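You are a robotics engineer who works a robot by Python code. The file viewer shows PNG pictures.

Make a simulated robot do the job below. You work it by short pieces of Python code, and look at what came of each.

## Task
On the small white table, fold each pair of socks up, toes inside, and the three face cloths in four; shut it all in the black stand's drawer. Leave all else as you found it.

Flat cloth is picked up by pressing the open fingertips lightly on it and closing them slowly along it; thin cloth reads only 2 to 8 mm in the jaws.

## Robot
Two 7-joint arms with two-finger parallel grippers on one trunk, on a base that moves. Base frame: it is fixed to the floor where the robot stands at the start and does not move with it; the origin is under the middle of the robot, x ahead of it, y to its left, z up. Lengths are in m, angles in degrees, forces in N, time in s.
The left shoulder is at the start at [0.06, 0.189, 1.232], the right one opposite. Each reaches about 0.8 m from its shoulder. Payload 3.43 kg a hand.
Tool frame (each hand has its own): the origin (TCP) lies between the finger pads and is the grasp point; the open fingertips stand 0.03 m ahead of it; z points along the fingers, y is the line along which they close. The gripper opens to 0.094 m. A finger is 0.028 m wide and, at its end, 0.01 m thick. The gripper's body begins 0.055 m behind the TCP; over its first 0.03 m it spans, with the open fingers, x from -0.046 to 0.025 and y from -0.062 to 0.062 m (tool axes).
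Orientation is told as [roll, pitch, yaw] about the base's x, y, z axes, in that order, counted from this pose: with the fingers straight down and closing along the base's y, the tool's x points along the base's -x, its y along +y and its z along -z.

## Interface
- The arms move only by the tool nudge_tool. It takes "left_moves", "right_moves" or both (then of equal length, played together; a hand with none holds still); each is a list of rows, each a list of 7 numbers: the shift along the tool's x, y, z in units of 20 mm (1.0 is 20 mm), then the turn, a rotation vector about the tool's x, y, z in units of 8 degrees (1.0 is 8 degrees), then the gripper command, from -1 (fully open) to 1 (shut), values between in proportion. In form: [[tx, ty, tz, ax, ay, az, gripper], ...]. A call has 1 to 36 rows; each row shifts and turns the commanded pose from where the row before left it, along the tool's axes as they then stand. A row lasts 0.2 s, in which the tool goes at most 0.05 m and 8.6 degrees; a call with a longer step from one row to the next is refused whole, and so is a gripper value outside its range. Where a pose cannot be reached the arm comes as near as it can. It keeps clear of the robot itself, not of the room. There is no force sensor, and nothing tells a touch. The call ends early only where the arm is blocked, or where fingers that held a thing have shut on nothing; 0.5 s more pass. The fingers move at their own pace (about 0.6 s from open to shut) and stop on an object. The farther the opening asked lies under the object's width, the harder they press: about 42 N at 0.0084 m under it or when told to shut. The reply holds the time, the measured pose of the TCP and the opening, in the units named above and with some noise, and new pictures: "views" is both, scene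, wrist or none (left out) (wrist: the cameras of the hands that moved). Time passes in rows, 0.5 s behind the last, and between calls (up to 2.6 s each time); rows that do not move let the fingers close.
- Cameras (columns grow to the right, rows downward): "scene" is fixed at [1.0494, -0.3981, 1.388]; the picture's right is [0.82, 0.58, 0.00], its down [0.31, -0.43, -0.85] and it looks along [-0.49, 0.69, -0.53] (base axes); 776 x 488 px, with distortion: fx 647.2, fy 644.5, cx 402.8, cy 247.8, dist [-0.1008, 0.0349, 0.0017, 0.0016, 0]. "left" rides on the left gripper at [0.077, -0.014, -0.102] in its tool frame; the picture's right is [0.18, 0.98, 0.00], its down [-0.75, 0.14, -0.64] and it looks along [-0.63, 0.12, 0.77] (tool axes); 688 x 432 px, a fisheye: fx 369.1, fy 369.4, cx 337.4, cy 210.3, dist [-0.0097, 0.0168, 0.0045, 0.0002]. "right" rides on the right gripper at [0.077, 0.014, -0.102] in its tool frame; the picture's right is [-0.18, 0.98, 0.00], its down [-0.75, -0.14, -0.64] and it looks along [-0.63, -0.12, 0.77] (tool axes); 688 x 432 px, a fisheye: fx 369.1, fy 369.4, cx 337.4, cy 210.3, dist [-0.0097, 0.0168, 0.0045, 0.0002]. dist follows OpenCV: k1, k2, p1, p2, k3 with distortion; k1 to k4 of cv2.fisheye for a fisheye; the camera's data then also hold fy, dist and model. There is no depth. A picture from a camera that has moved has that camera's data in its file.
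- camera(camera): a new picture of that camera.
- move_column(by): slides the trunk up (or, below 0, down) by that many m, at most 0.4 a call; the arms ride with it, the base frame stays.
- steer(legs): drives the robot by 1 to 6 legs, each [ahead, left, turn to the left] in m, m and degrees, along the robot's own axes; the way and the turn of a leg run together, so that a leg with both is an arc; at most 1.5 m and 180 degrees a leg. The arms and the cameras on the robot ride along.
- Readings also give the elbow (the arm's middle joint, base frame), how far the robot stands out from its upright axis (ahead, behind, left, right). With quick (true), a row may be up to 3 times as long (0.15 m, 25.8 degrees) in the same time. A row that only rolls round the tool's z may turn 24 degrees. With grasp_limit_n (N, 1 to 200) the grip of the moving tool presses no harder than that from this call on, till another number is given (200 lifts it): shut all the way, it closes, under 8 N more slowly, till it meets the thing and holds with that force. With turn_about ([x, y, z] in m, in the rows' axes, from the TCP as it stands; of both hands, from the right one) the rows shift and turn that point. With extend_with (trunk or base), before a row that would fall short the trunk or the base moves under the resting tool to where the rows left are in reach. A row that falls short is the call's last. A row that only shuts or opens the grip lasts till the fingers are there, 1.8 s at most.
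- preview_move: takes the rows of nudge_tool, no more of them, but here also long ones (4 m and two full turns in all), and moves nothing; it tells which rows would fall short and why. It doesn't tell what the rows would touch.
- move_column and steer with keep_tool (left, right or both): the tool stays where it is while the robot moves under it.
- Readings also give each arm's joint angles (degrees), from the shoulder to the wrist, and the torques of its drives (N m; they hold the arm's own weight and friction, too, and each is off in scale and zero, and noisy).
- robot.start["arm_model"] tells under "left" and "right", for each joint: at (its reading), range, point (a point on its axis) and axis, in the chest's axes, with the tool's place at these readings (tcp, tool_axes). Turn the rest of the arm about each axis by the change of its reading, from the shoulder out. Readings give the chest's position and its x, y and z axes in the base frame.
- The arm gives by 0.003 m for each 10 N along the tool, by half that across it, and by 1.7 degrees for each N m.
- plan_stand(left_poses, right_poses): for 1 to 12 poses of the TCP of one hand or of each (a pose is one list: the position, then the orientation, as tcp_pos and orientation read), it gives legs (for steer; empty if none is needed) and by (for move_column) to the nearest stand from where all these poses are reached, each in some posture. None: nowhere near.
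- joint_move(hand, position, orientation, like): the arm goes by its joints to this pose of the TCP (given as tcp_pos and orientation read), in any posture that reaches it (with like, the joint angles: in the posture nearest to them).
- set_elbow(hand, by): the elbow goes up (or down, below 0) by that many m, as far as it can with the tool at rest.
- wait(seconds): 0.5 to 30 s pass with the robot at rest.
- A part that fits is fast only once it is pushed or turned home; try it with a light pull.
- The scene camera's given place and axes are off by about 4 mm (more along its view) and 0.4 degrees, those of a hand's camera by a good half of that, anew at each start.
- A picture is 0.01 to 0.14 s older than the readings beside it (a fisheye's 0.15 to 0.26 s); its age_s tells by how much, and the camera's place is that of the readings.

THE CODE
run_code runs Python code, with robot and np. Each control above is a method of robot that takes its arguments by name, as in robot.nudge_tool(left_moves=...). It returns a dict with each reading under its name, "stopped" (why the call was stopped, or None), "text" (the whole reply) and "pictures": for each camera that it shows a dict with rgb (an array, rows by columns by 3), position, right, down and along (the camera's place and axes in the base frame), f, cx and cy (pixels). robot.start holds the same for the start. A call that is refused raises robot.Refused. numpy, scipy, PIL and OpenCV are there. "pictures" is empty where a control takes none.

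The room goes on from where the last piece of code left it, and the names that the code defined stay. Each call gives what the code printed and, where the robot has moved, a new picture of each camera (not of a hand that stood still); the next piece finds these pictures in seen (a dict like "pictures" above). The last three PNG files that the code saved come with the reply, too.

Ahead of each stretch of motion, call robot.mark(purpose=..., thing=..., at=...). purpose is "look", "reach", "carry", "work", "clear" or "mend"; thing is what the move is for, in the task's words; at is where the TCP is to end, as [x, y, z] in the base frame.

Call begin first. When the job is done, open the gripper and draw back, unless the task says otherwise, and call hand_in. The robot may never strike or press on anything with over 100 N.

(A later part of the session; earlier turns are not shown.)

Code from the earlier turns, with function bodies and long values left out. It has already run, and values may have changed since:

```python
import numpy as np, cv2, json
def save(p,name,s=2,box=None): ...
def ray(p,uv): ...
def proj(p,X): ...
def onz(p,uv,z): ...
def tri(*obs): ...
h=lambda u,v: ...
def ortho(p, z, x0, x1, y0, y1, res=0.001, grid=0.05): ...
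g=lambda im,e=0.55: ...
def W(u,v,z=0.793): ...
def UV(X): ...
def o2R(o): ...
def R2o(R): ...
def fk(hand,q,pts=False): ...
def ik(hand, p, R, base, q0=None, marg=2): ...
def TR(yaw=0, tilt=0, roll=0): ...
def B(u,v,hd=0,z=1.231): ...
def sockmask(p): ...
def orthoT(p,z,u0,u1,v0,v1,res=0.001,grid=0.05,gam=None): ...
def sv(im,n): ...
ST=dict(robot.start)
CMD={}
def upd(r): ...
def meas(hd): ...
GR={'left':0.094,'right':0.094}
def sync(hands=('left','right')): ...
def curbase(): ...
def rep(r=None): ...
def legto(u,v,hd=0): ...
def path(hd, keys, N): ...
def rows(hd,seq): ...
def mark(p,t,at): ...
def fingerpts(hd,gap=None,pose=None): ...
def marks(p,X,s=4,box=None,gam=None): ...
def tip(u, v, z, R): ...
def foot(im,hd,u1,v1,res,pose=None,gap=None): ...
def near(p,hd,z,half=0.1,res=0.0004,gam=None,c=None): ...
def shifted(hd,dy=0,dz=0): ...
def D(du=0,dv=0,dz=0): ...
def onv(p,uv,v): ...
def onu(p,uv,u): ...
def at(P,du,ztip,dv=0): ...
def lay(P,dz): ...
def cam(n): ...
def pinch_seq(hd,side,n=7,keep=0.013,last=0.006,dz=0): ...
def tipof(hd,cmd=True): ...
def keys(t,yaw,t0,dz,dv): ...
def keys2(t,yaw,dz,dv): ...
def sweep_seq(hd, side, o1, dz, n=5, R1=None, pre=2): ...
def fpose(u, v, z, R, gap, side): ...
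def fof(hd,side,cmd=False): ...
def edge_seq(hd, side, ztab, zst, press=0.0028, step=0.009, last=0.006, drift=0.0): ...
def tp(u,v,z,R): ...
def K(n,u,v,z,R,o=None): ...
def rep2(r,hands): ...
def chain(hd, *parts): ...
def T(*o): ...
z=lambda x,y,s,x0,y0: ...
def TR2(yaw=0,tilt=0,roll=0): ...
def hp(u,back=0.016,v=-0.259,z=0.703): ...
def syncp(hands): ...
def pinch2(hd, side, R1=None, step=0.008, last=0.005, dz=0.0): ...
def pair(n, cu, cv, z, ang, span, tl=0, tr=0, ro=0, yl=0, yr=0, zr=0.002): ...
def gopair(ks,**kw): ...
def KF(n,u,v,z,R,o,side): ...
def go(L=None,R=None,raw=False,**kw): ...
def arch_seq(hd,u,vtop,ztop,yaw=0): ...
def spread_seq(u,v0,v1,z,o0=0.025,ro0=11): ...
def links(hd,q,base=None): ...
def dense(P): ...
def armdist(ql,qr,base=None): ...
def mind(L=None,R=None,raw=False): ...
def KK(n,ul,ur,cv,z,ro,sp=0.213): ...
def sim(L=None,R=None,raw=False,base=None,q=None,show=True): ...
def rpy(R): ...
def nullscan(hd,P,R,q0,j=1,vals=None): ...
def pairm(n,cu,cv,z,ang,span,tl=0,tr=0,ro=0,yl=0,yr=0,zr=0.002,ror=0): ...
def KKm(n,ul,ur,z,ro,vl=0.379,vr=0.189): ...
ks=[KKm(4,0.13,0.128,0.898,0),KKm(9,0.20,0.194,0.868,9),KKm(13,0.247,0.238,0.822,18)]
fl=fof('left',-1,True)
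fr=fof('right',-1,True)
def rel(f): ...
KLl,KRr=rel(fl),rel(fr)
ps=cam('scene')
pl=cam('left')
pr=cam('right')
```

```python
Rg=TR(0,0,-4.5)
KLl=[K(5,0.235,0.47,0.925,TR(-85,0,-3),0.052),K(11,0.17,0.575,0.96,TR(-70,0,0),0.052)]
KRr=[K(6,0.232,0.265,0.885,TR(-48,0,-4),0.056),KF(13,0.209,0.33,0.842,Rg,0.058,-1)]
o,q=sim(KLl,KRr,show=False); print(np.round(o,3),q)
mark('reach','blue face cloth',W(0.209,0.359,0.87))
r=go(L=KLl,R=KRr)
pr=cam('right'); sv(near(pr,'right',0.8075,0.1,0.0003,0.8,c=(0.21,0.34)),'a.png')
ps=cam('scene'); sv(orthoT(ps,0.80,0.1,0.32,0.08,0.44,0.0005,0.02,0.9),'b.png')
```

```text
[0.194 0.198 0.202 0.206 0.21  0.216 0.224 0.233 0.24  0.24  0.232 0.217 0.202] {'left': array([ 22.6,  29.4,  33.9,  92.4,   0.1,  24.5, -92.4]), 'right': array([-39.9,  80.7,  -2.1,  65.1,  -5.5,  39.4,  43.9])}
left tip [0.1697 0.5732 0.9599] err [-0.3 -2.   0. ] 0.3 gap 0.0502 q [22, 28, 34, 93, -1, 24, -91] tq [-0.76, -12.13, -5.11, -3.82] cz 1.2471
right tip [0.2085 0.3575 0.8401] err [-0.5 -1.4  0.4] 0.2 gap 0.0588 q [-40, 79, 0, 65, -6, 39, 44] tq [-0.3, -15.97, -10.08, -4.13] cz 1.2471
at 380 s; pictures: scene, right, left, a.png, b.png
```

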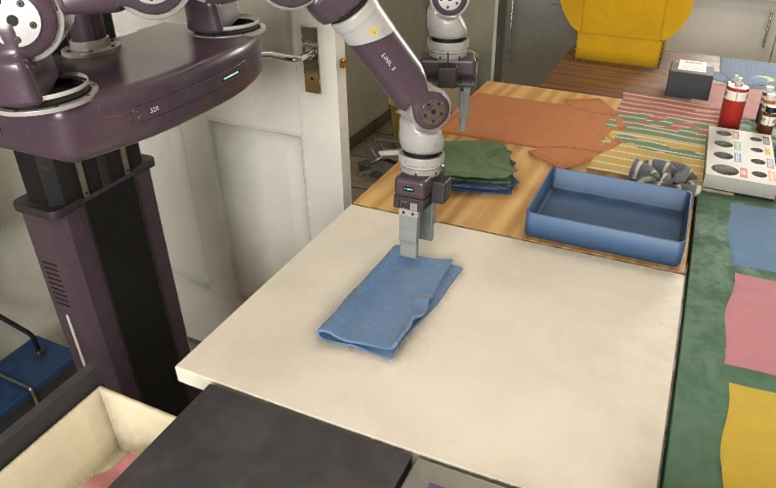

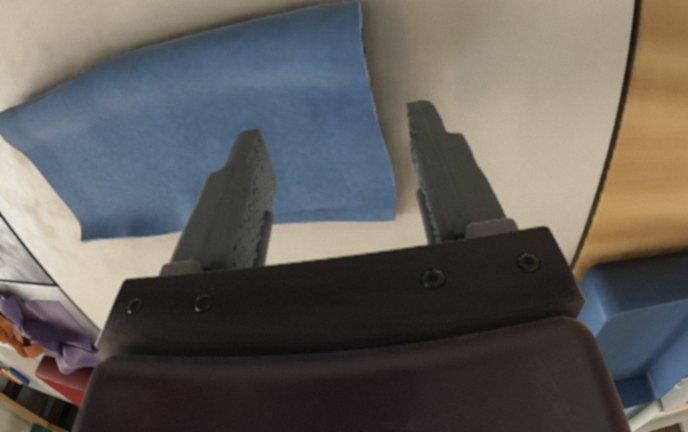

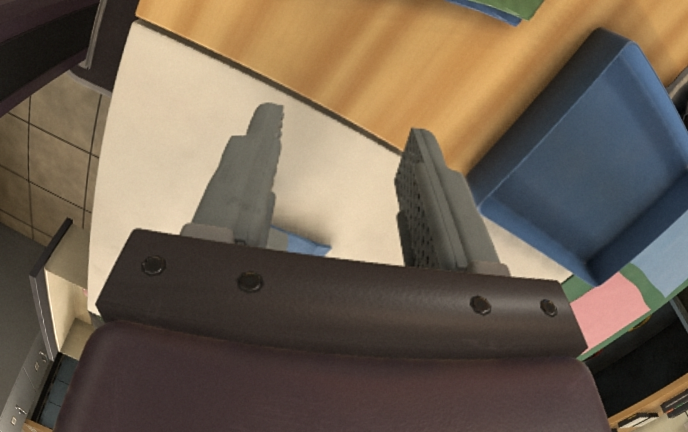

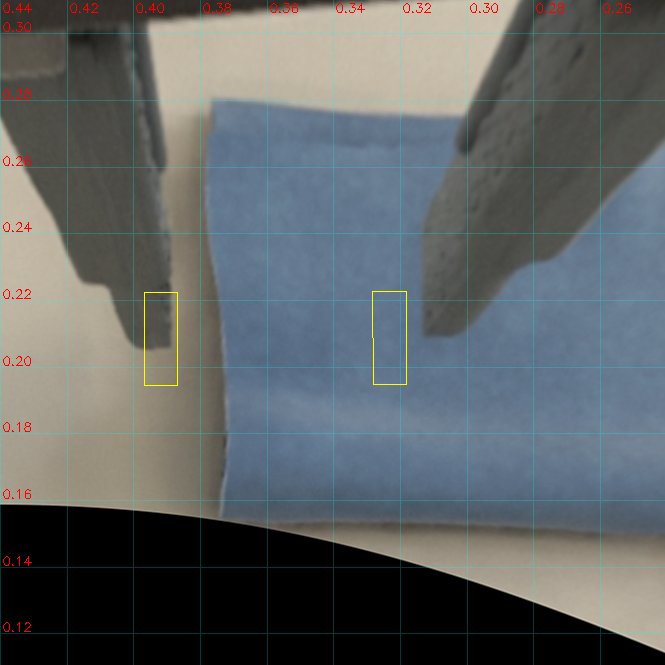

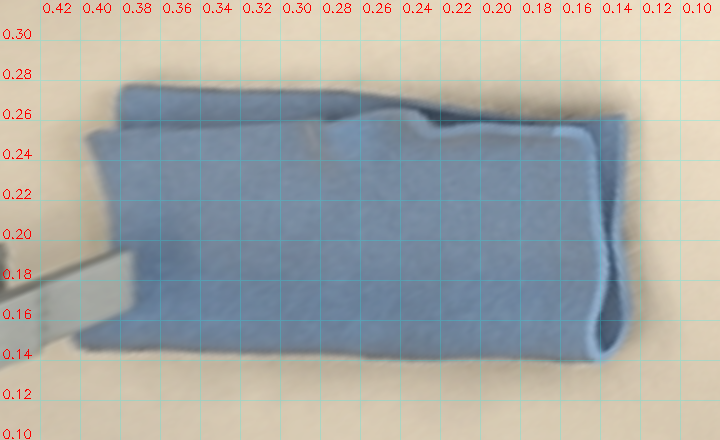

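```python
Rg=TR(0.5,0,-4.5)
S=chain('right',[KF(3,0.213,0.3245,0.815,Rg,0.058,-1),KF(5,0.213,0.3245,0.805,Rg,0.058,-1)],lambda:edge_seq('right',-1,0.8025,0.8073,step=0.008,last=0.011))
mark('reach','blue face cloth',W(0.213,0.33,0.835))
r=go(R=S,raw=True)
gp=ST['right_finger_gap']; pr=cam('right'); sv(g(pr['rgb'],0.8),'c.png')
assert 0.007<gp<0.015, gp
KRr=[K(3,0.2125,0.318,0.842,TR(0,0,0),0),K(7,0.211,0.277,0.878,TR(0,0,10),0),K(11,0.209,0.222,0.868,TR(-0.5,0,22),0),K(15,0.207,0.182,0.832,TR(-1,0,32),0)]
mark('work','blue face cloth',W(0.207,0.166,0.858))
r=go(R=KRr)
ps=cam('scene'); sv(marks(ps,None,4,(290,200,510,400),0.9),'b.png')
pr=cam('right'); sv(near(pr,'right',0.812,0.1,0.0003,0.8,c=(0.21,0.2)),'a.png')
```

```text
right tip [0.2146 0.3306 0.8087] err [1.4 0.5 4.7] 0.6 gap 0.0088 q [-37, 81, 2, 65, -6, 34, 41] tq [0.33, -10.98, -6.37, -2.05] cz 1.2474
right tip [0.2073 0.1805 0.8316] err [ 0.2 -1.4 -0.3] 0.3 gap 0.0073 q [0, 60, 32, 76, 74, 34, -69] tq [-0.9, -13.73, -7.96, -1.9] cz 1.2493
at 386 s; pictures: scene, right, c.png, b.png, a.png
```

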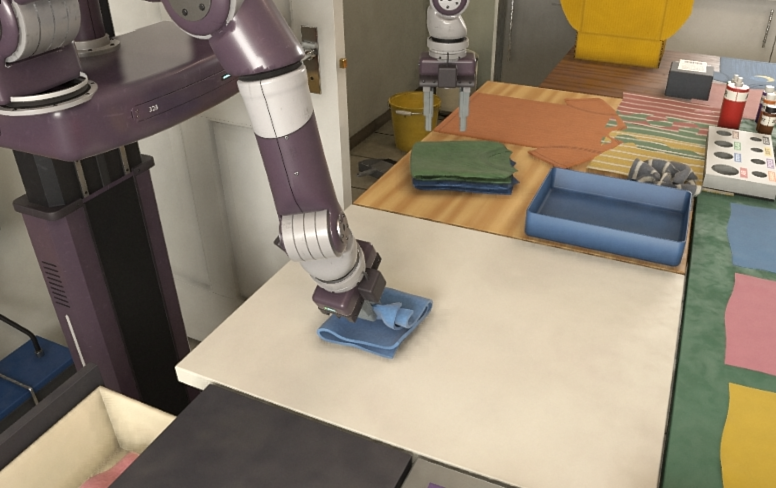

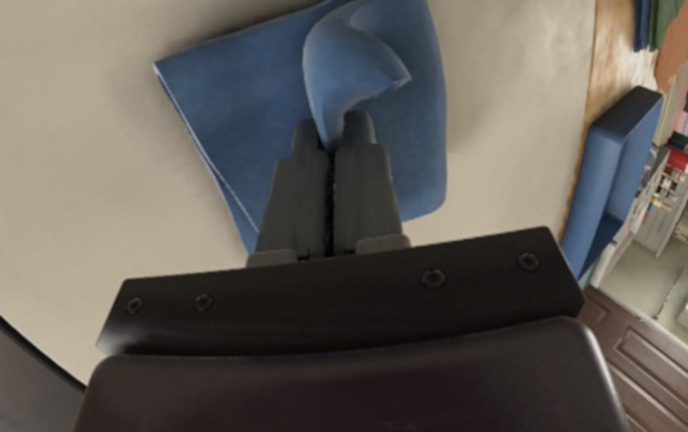

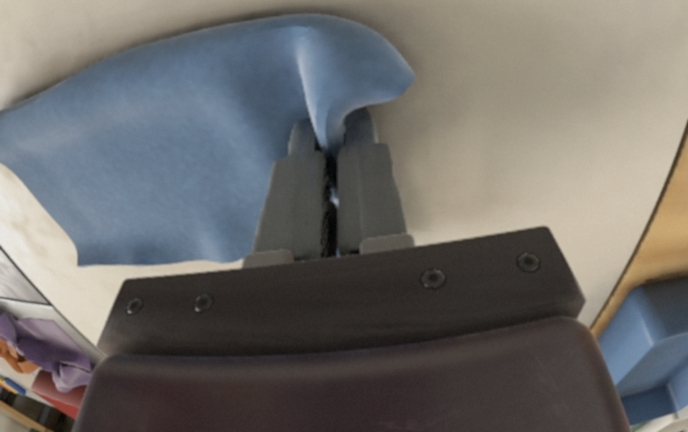

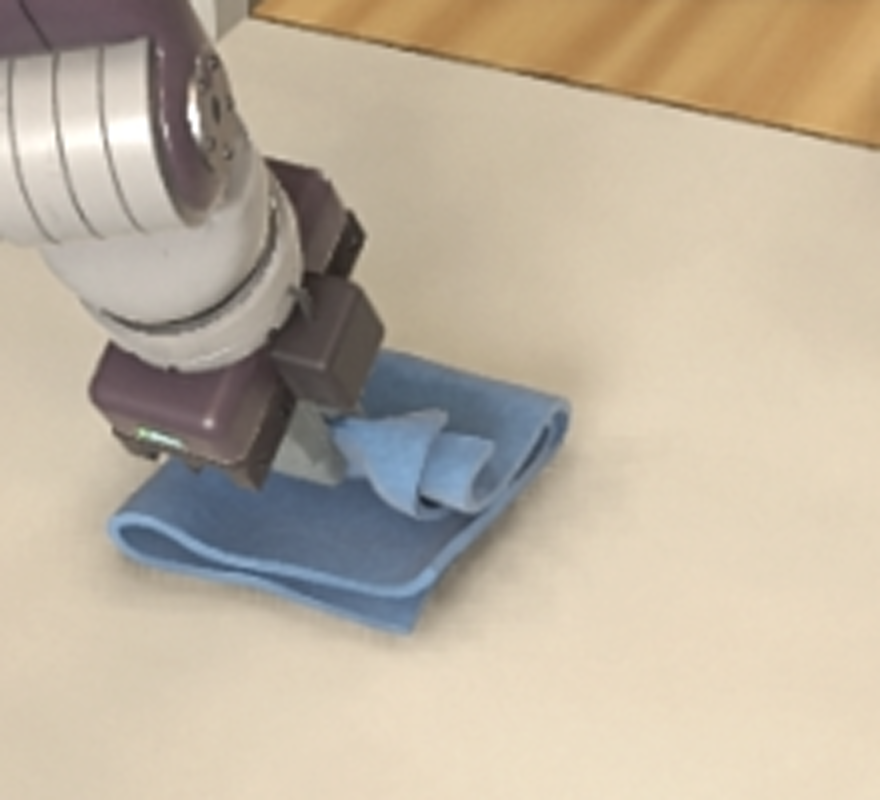

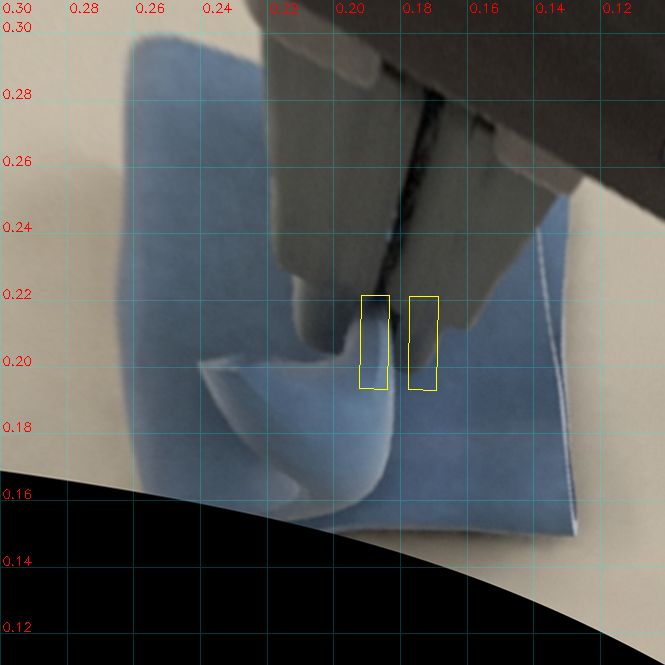

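```python
f=fof('right',1,True); print(f, GR['right'])
v0=f[1]-0.008
KRr=[K(2,0.207,0.174,0.832,TR(-1,0,35),0),KF(4,0.207,v0+0.003,0.837,TR(-1,0,33),0.024,1),KF(6,0.207,v0+0.003,0.839,TR(-1,0,28),0.05,1),KF(10,0.207,v0+0.012,0.875,TR(-1,0,14),0.074,1)]
mark('work','blue face cloth',W(0.207,0.15,0.895))
r=go(R=KRr)
ps=cam('scene'); sv(marks(ps,None,4,(290,200,510,400),0.9),'b.png')
pr=cam('right'); sv(near(pr,'right',0.815,0.1,0.0003,0.8,c=(0.21,0.19)),'a.png')
```

```text
[0.207 0.182 0.832] 0.0
right tip [0.206  0.148  0.8654] err [-0.4 -2.1 -0.7] 0.3 gap 0.0739 q [-5, 53, 22, 91, 51, 18, -43] tq [-0.59, -13.26, -8.22, -2.29] cz 1.2493
at 389 s; pictures: scene, right, b.png, a.png
```

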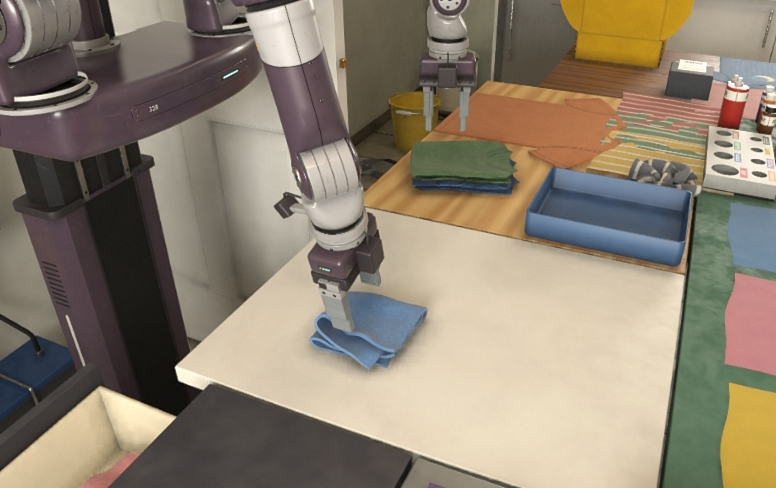

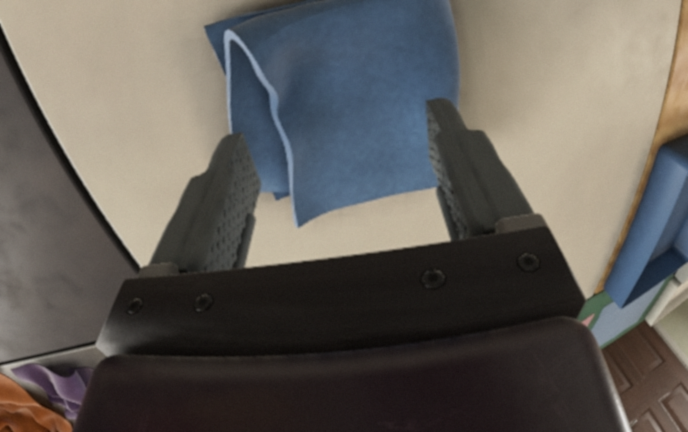

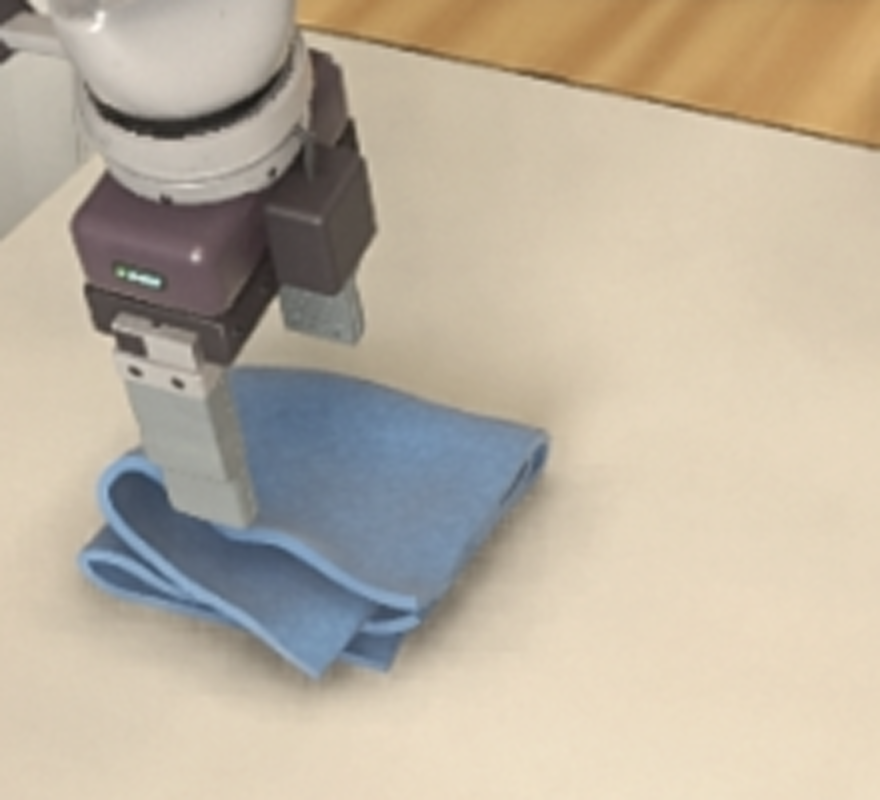

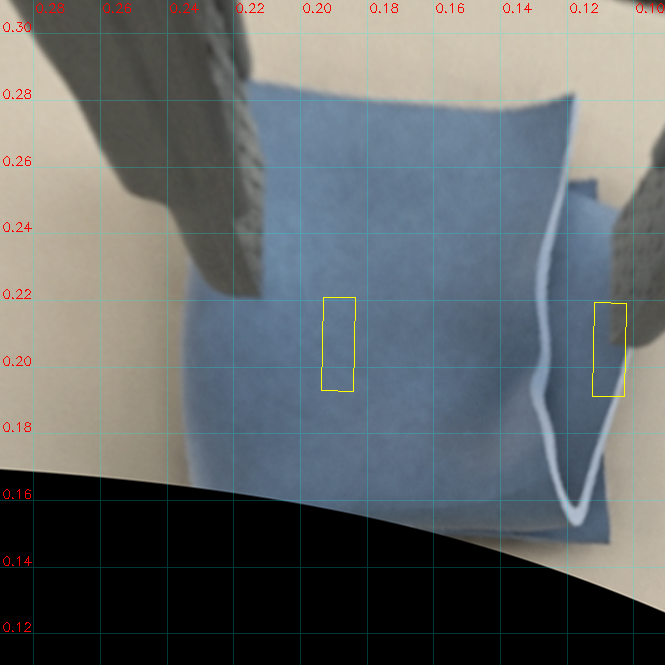

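```python
ps=cam('scene'); pr=cam('right')
sv(marks(ps,None,8,(300,280,440,385),0.9),'b.png'); sv(marks(pr,None,3.5,(180,0,480,250),0.7),'c.png')
print('L4',T((ps,(290+415/4,200+602/4)),(pr,(298,225))))
print('L1',T((ps,(290+390/4,200+668/4)),(pr,(276,198))))
print('spine low',T((ps,(290+82/4,200+560/4)),(pr,(205,25))))
print('spine top',T((ps,(290+103/4,200+480/4)),(pr,(228,31))))
for z in (0.797,0.803,0.81): print(z,'L3',UV(onz(ps,(290+320/4,200+678/4),z)),'L1',UV(onz(ps,(290+390/4,200+668/4),z)),'L2',UV(onz(ps,(290+418/4,200+622/4),z+0.01)))
sv(orthoT(ps,0.80,0.1,0.32,0.06,0.30,0.0003,0.02,0.9),'a.png')
```

```text
L4 (array([0.2712, 0.1189, 0.8255]), [0.0004, 0.0004])
L1 (array([0.2651, 0.1103, 0.8008]), [0.0003, 0.0003])
spine low (array([0.1483, 0.108 , 0.8098]), [0.0011, 0.0011])
spine top (array([0.1517, 0.12  , 0.8372]), [0.0015, 0.0015])
0.797 L3 [[0.2442 0.1006 0.797 ]] L1 [[0.2634 0.1144 0.797 ]] L2 [[0.2673 0.129  0.807 ]]
0.803 L3 [[0.2472 0.0948 0.803 ]] L1 [[0.2663 0.1085 0.803 ]] L2 [[0.2701 0.1228 0.813 ]]
0.81 L3 [[0.2507 0.088  0.81  ]] L1 [[0.2696 0.1015 0.81  ]] L2 [[0.2734 0.1155 0.82  ]]
at 389 s; pictures: b.png, c.png, a.png
```

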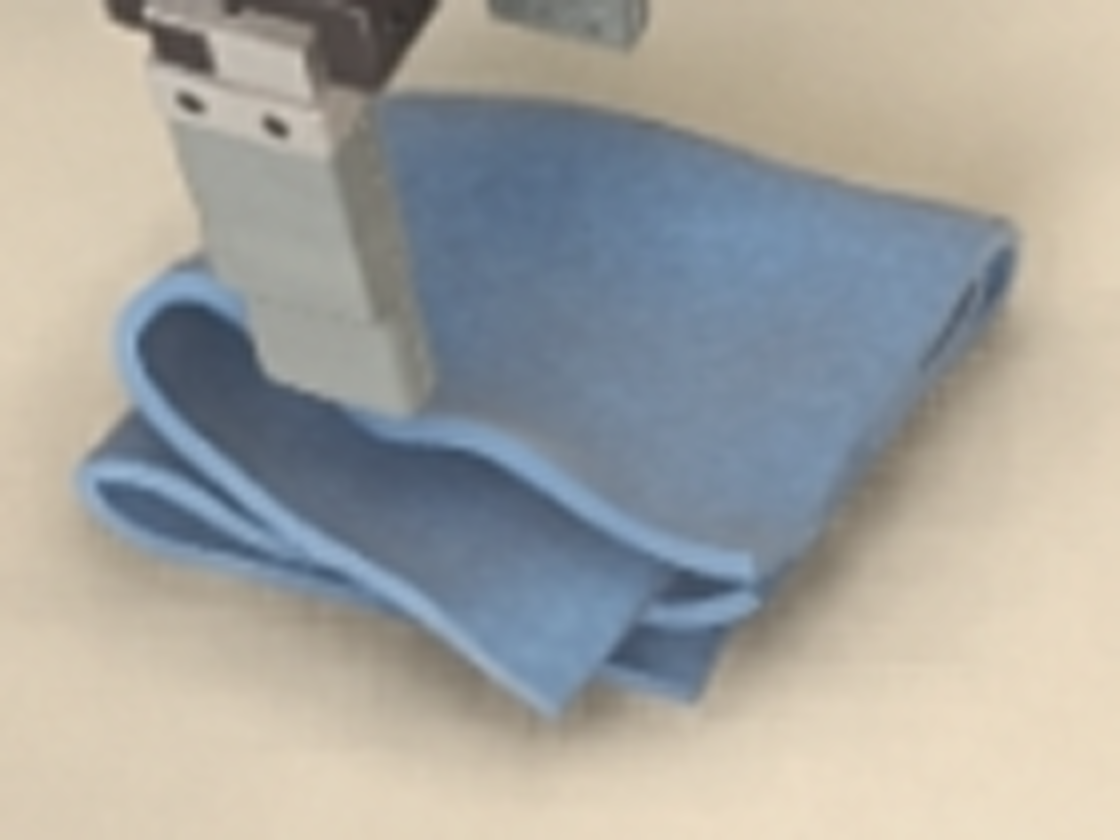

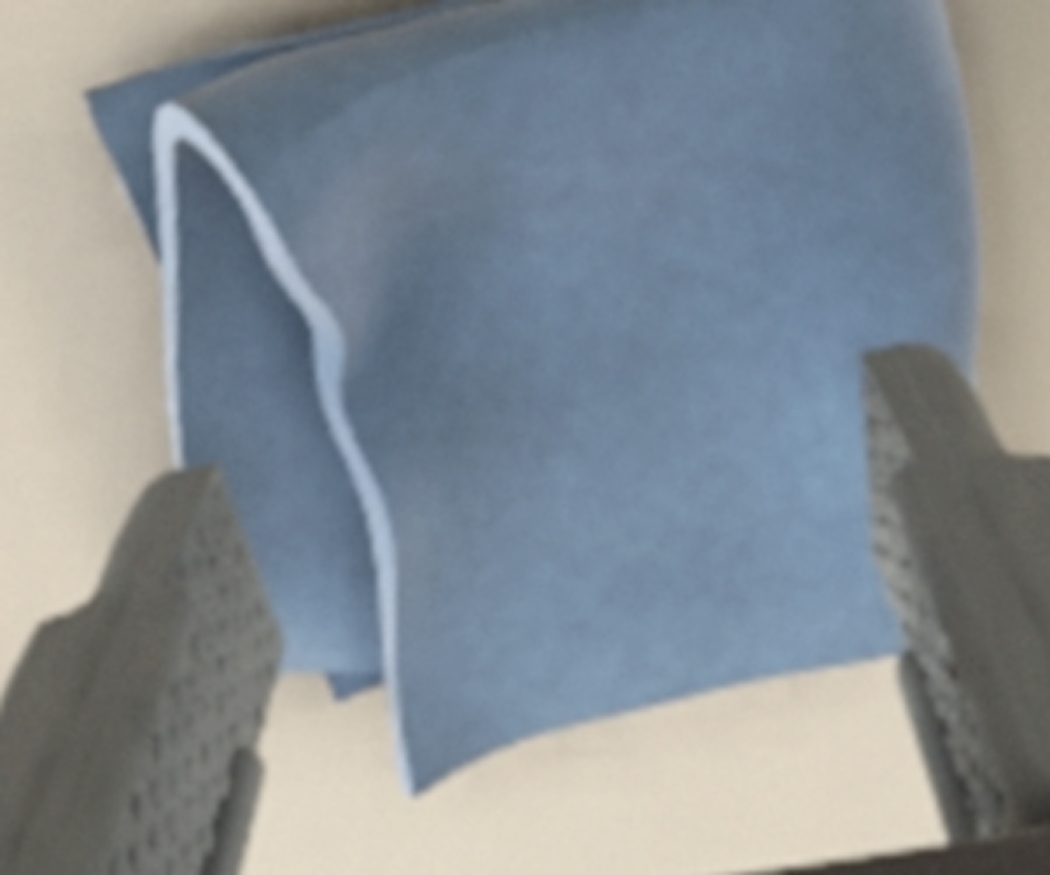

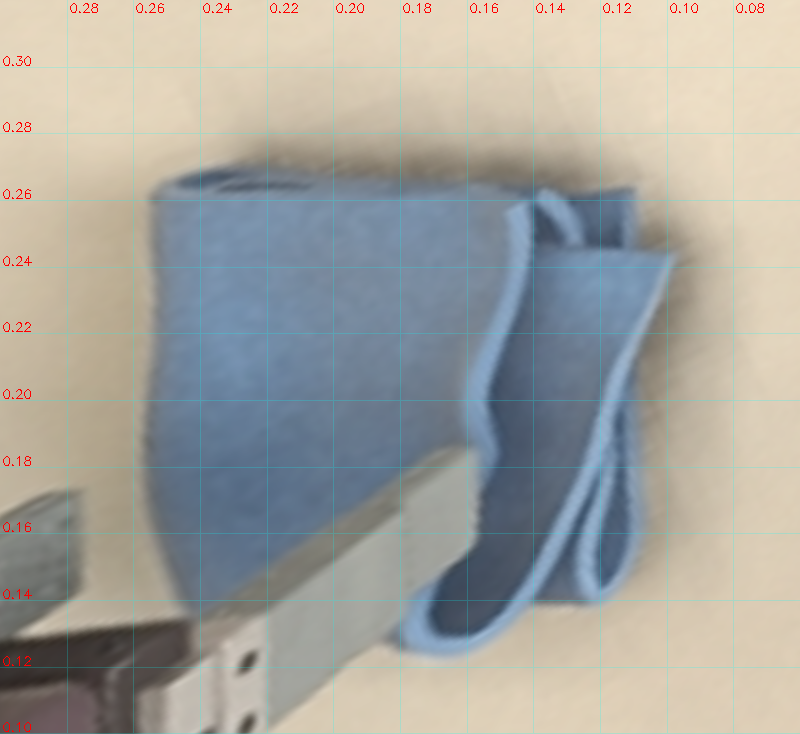

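```python
Rg=TR(0,0,5.6)
S=chain('right',[KF(3,0.204,0.187,0.842,TR(0,0,7),0.094,1),KF(6,0.204,0.188,0.817,Rg,0.094,1),KF(8,0.204,0.188,0.8105,Rg,0.094,1)])
mark('reach','blue face cloth',W(0.204,0.138,0.836))
r=go(R=S,raw=True)
pr=cam('right'); sv(near(pr,'right',0.81,0.1,0.0003,0.8,c=(0.21,0.17)),'a.png')
ps=cam('scene'); sv(marks(ps,None,6,(290,270,450,390),0.9),'b.png')
```

```text
right tip [0.2042 0.1403 0.8083] err [ 0.3 -1.2  2.3] 0.6 gap 0.0939 q [-9, 67, 14, 88, 33, 12, -23] tq [-0.52, -10.89, -6.61, -2.42] cz 1.2495
at 391 s; pictures: scene, right, a.png, b.png
```

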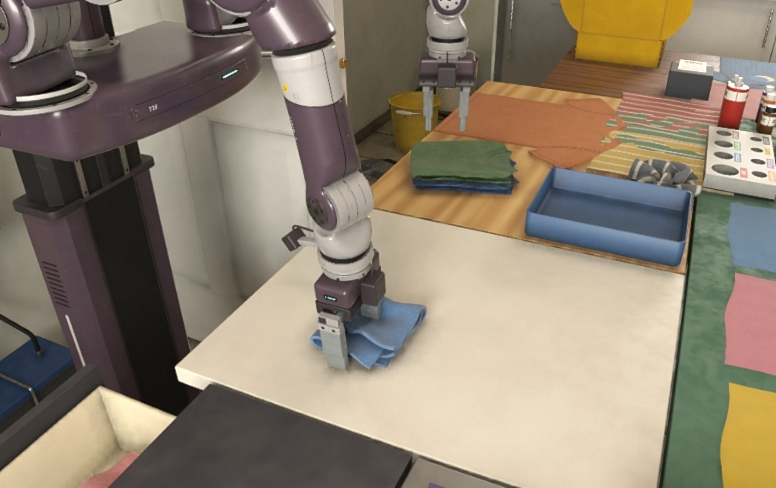

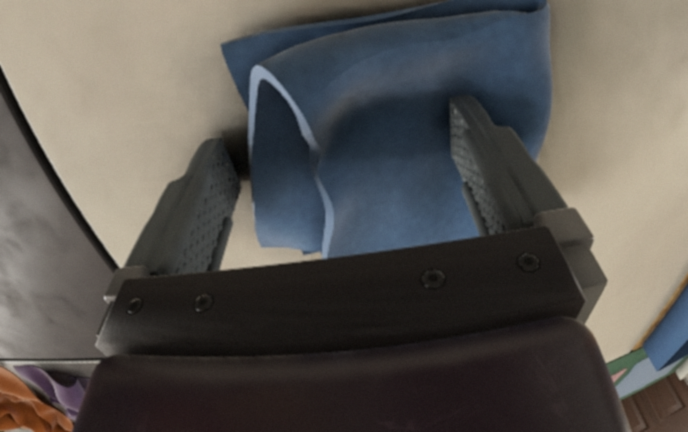

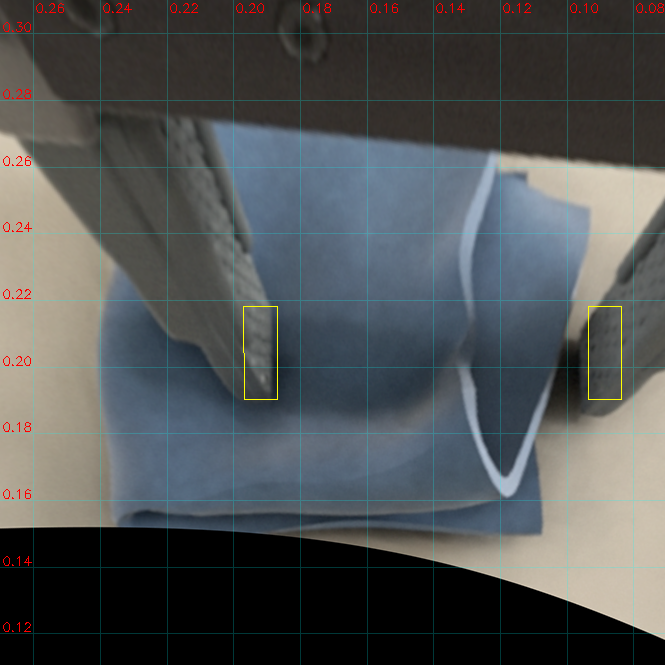

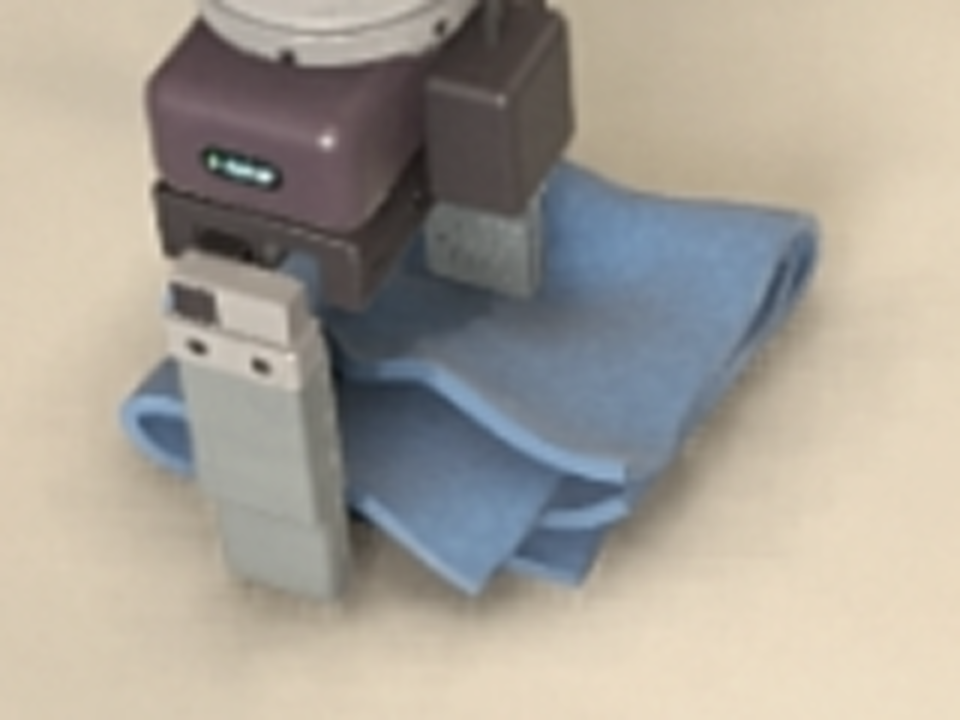

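```python
mark('reach','blue face cloth',W(0.204,0.15,0.84))
S=arch_seq('right',0.204,0.188,0.811,0)
r=go(R=S,raw=True,grasp_limit_n=14)
pr=cam('right'); sv(marks(pr,None,2.5,(150,0,550,260),0.7),'a.png')
ps=cam('scene'); sv(marks(ps,None,6,(290,270,450,390),0.9),'b.png')
```

```text
right tip [0.2039 0.1536 0.8104] err [-0.1 -0.8  1.2] 0.6 gap 0.0416 q [-8, 62, 24, 82, 50, 15, -41] tq [-0.06, -11.66, -6.75, -1.83] cz 1.2493
at 396 s; pictures: scene, right, a.png, b.png
```

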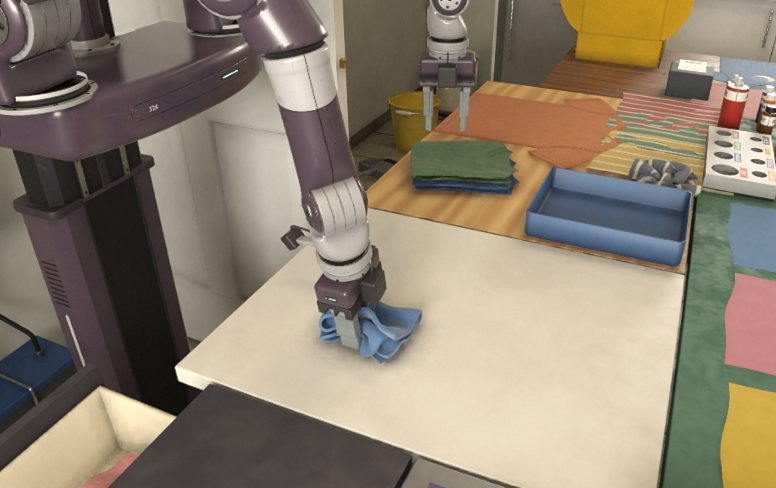

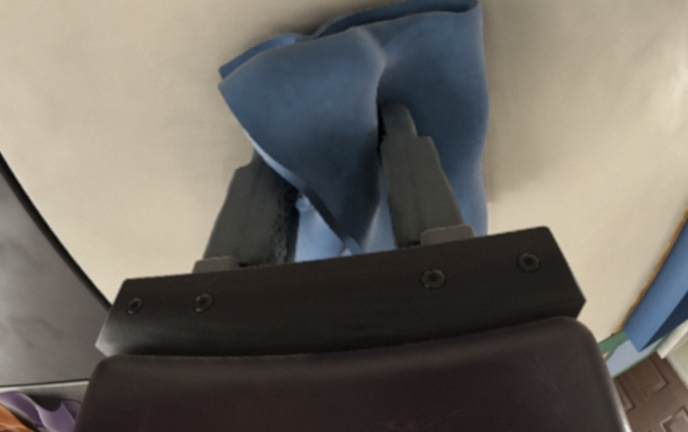

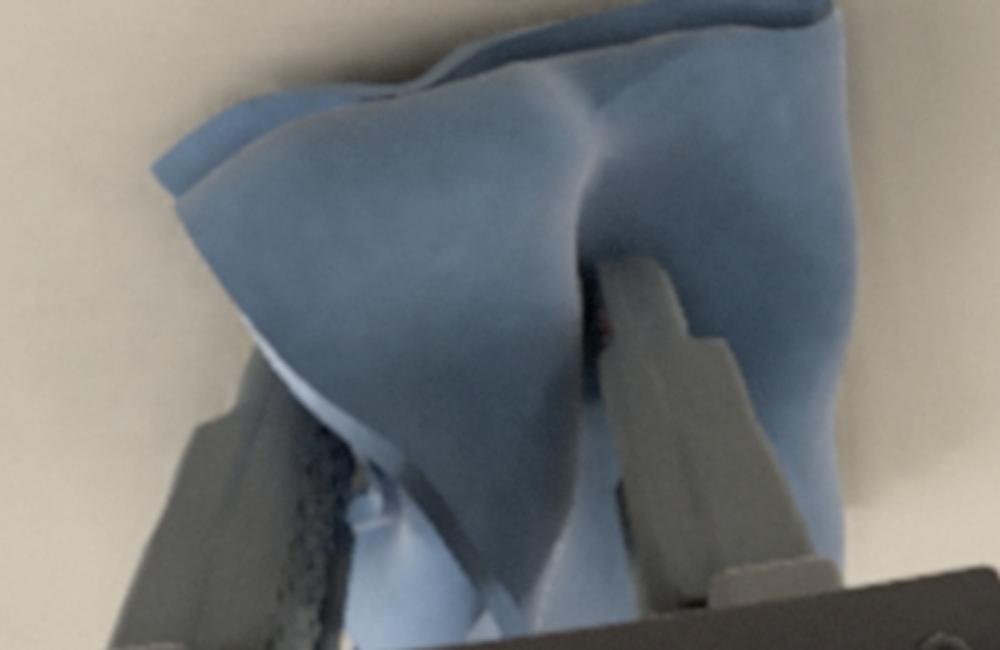

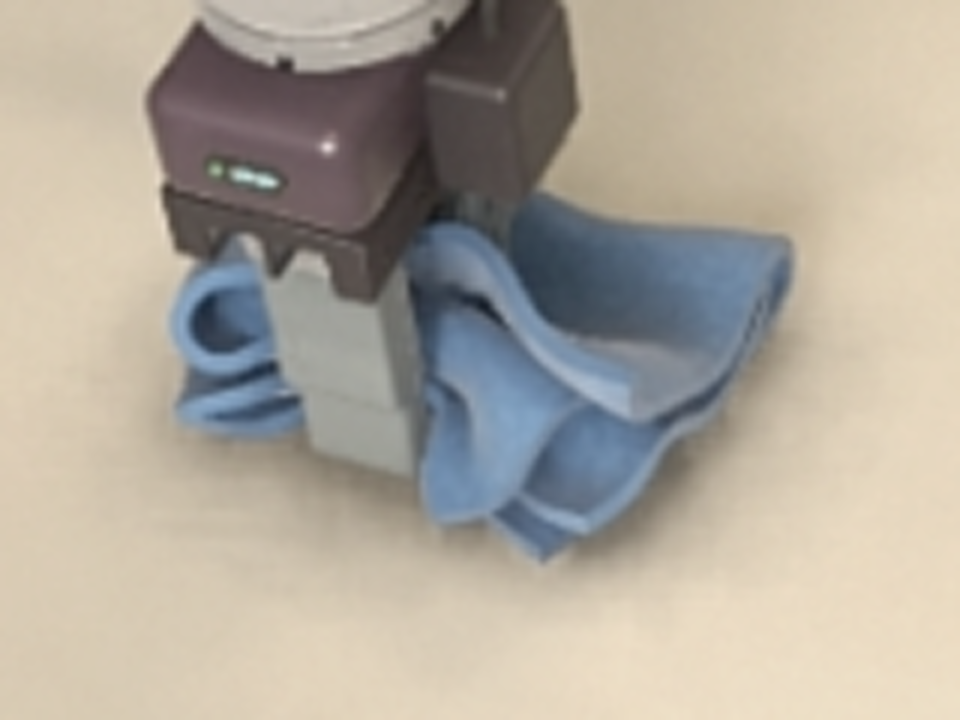

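```python
c=CMD['right']
r=go(R=[(c[0]+np.array([0,0,0.0005]),c[1],0)]*2,raw=True,grasp_limit_n=15)
pr=cam('right'); sv(marks(pr,None,2.5,(150,0,550,260),0.7),'a.png')
ps=cam('scene'); sv(marks(ps,None,6,(290,270,450,390),0.9),'b.png')
```

```text
right tip [0.2045 0.1534 0.8108] err [ 0.6 -1.   1.1] 0.6 gap 0.0246 q [-8, 62, 23, 82, 48, 15, -40] tq [0.29, -11.16, -5.33, -1.34] cz 1.2494
at 398 s; pictures: scene, right, a.png, b.png
```

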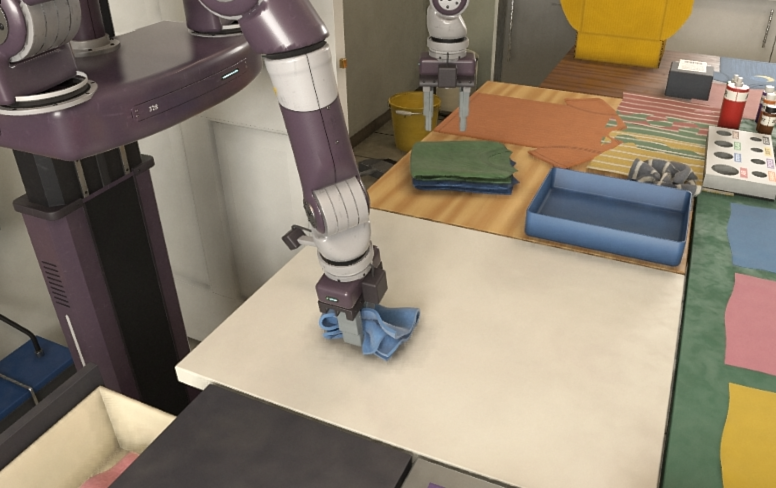

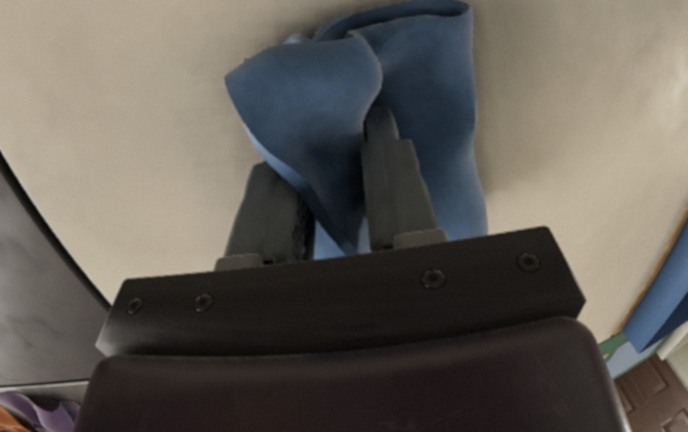

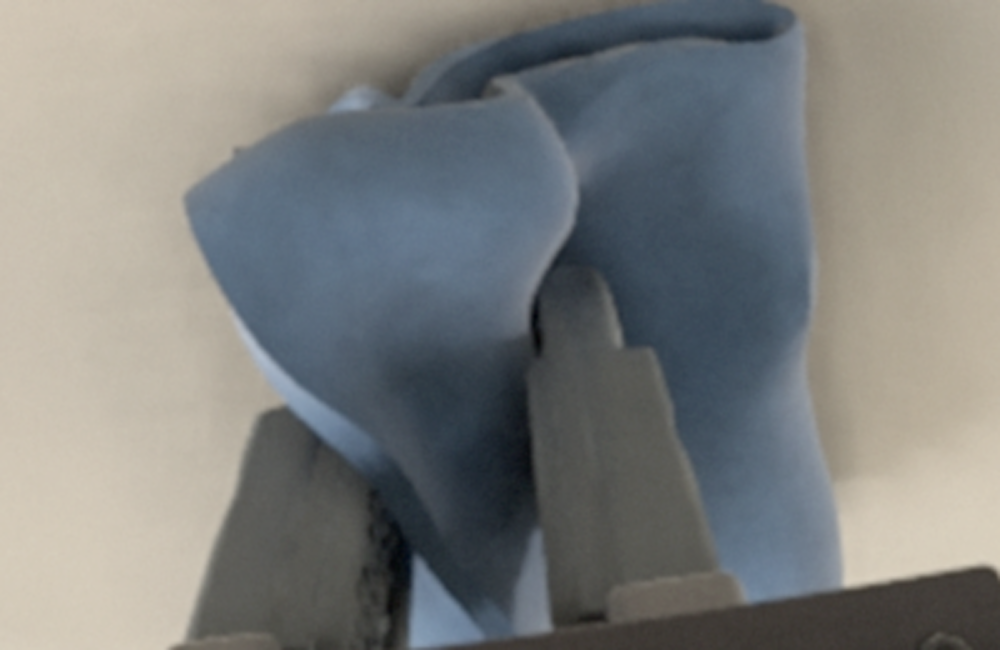

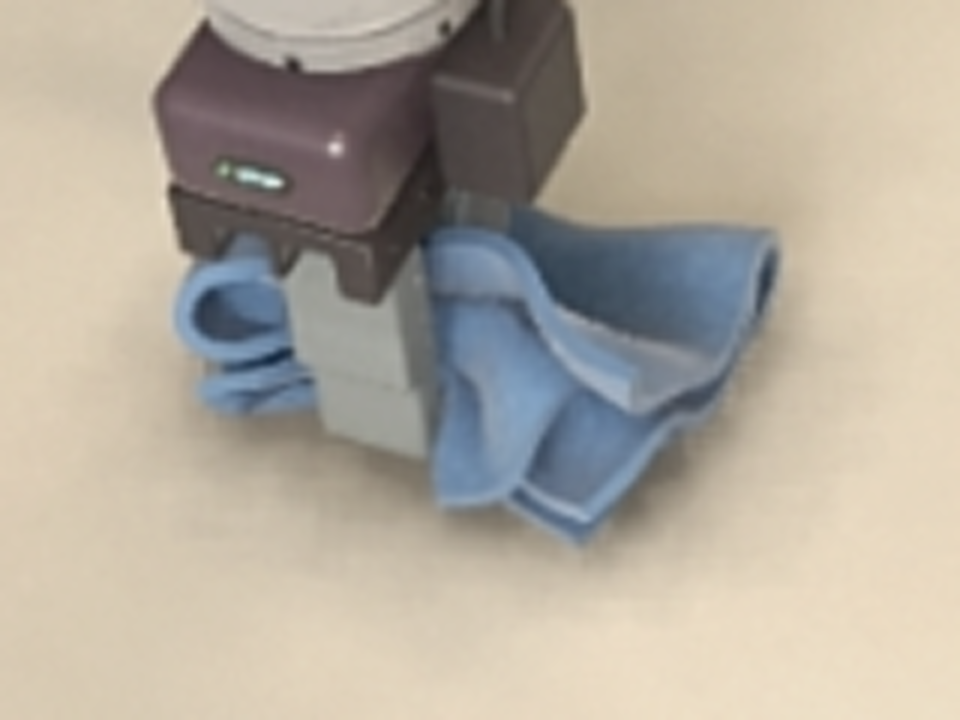

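```python
KRr=[K(3,0.2,0.15,0.845,TR(0,0,10),0),K(7,0.17,0.095,0.89,TR(0,0,8),0)]
mark('carry','blue face cloth',W(0.17,0.09,0.92))
r=go(R=KRr)
pr=cam('right'); sv(marks(pr,None,2.5,(150,0,550,260),0.7),'a.png')
ps=cam('scene'); sv(marks(ps,None,6,(220,240,400,400),0.9),'b.png')
```

```text
right tip [0.1699 0.0933 0.8892] err [ 0.  -1.8 -0.8] 0.3 gap 0.0231 q [-1, 45, 26, 100, 42, 12, -40] tq [-0.78, -11.82, -7.92, -2.03] cz 1.2493
at 400 s; pictures: scene, right, a.png, b.png
```

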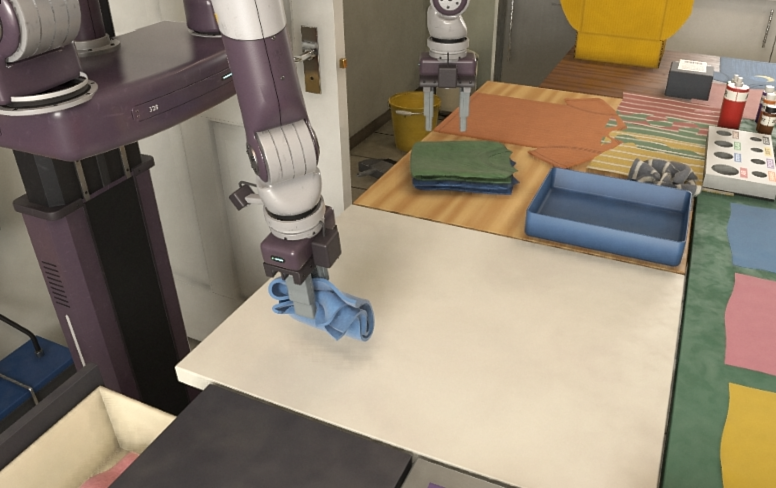

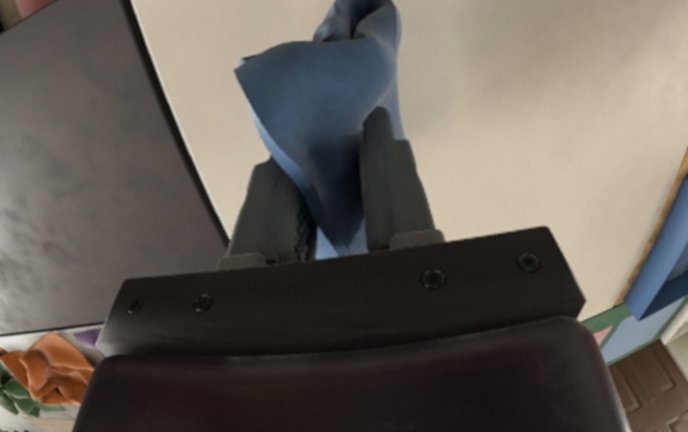

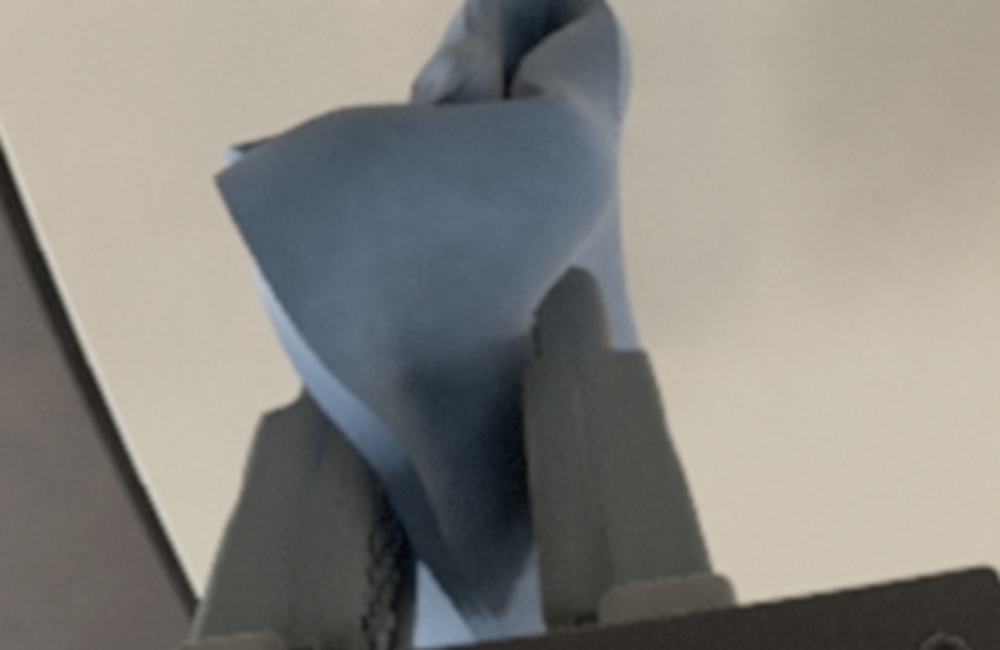

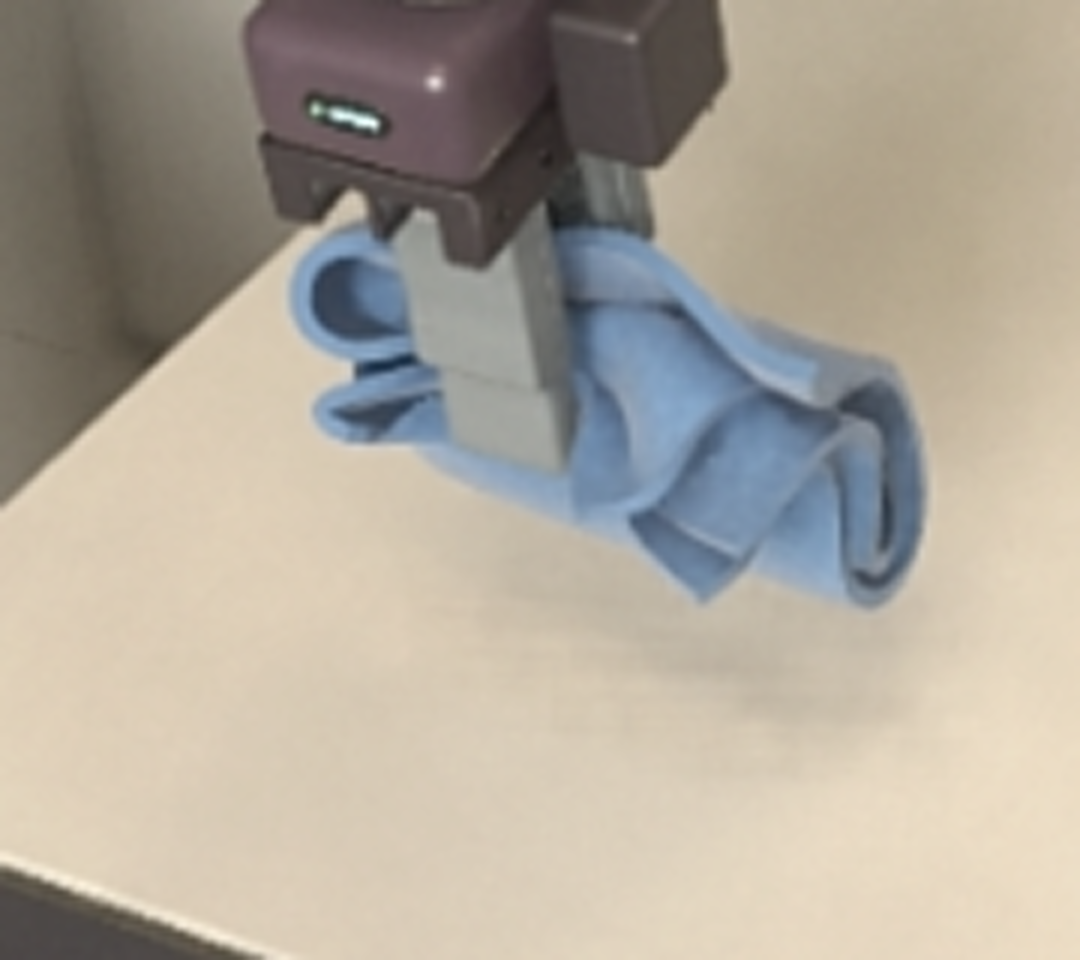

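```python
KRr=[K(5,0.07,-0.03,0.897,TR(0,0,6),0),K(9,-0.02,-0.10,0.868,TR(0,0,6),0),K(14,-0.026,-0.10,0.77,TR(0,0,11),0),K(17,-0.016,-0.097,0.728,TR(0,0,14),0)]
o,q=sim(None,KRr)
mark('carry','blue face cloth',W(-0.016,-0.104,0.757))
r=go(R=KRr)
pr=cam('right'); sv(g(pr['rgb'],0.6),'a.png')
```

```text
1 (0.378, array([-0.18 ,  0.432,  1.25 ]), array([-0.182,  0.054,  1.25 ])) [ 22  28  36  92  -1  24 -91] [  3  40  30 102  43  11 -46]
3 (0.378, array([-0.18 ,  0.432,  1.25 ]), array([-0.182,  0.054,  1.25 ])) [ 22  28  36  92  -1  24 -91] [ 12  31  42 102  46   9 -58]
5 (0.378, array([-0.18 ,  0.432,  1.25 ]), array([-0.182,  0.054,  1.25 ])) [ 22  28  36  92  -1  24 -91] [ 23  23  53 100  45   8 -68]
7 (0.378, array([-0.18 ,  0.432,  1.25 ]), array([-0.182,  0.054,  1.25 ])) [ 22  28  36  92  -1  24 -91] [ 38  17  64  97  42   7 -80]
9 (0.378, array([-0.18 ,  0.432,  1.25 ]), array([-0.182,  0.054,  1.25 ])) [ 22  28  36  92  -1  24 -91] [ 48  17  72  91  39   6 -87]
11 (0.378, array([-0.18 ,  0.432,  1.25 ]), array([-0.182,  0.054,  1.25 ])) [ 22  28  36  92  -1  24 -91] [ 49  22  78  81  41   7 -90]
13 (0.378, array([-0.18 ,  0.432,  1.25 ]), array([-0.182,  0.054,  1.25 ])) [ 22  28  36  92  -1  24 -91] [ 51  32  80  69  42   9 -93]
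15 (0.378, array([-0.18 ,  0.432,  1.25 ]), array([-0.182,  0.054,  1.25 ])) [ 22  28  36  92  -1  24 -91] [ 52  43  77  61  41  11 -94]
17 (0.378, array([-0.18 ,  0.432,  1.25 ]), array([-0.182,  0.054,  1.25 ])) [ 22  28  36  92  -1  24 -91] [ 51  52  73  56  40  13 -92]
right tip [-0.0161 -0.0989  0.7265] err [ 0.1 -2.  -1.4] 0.4 gap 0.0231 q [51, 54, 69, 59, 42, 13, -94] tq [-0.17, -9.94, -5.14, -0.9] cz 1.2493
at 404 s; pictures: scene, right, a.png
```

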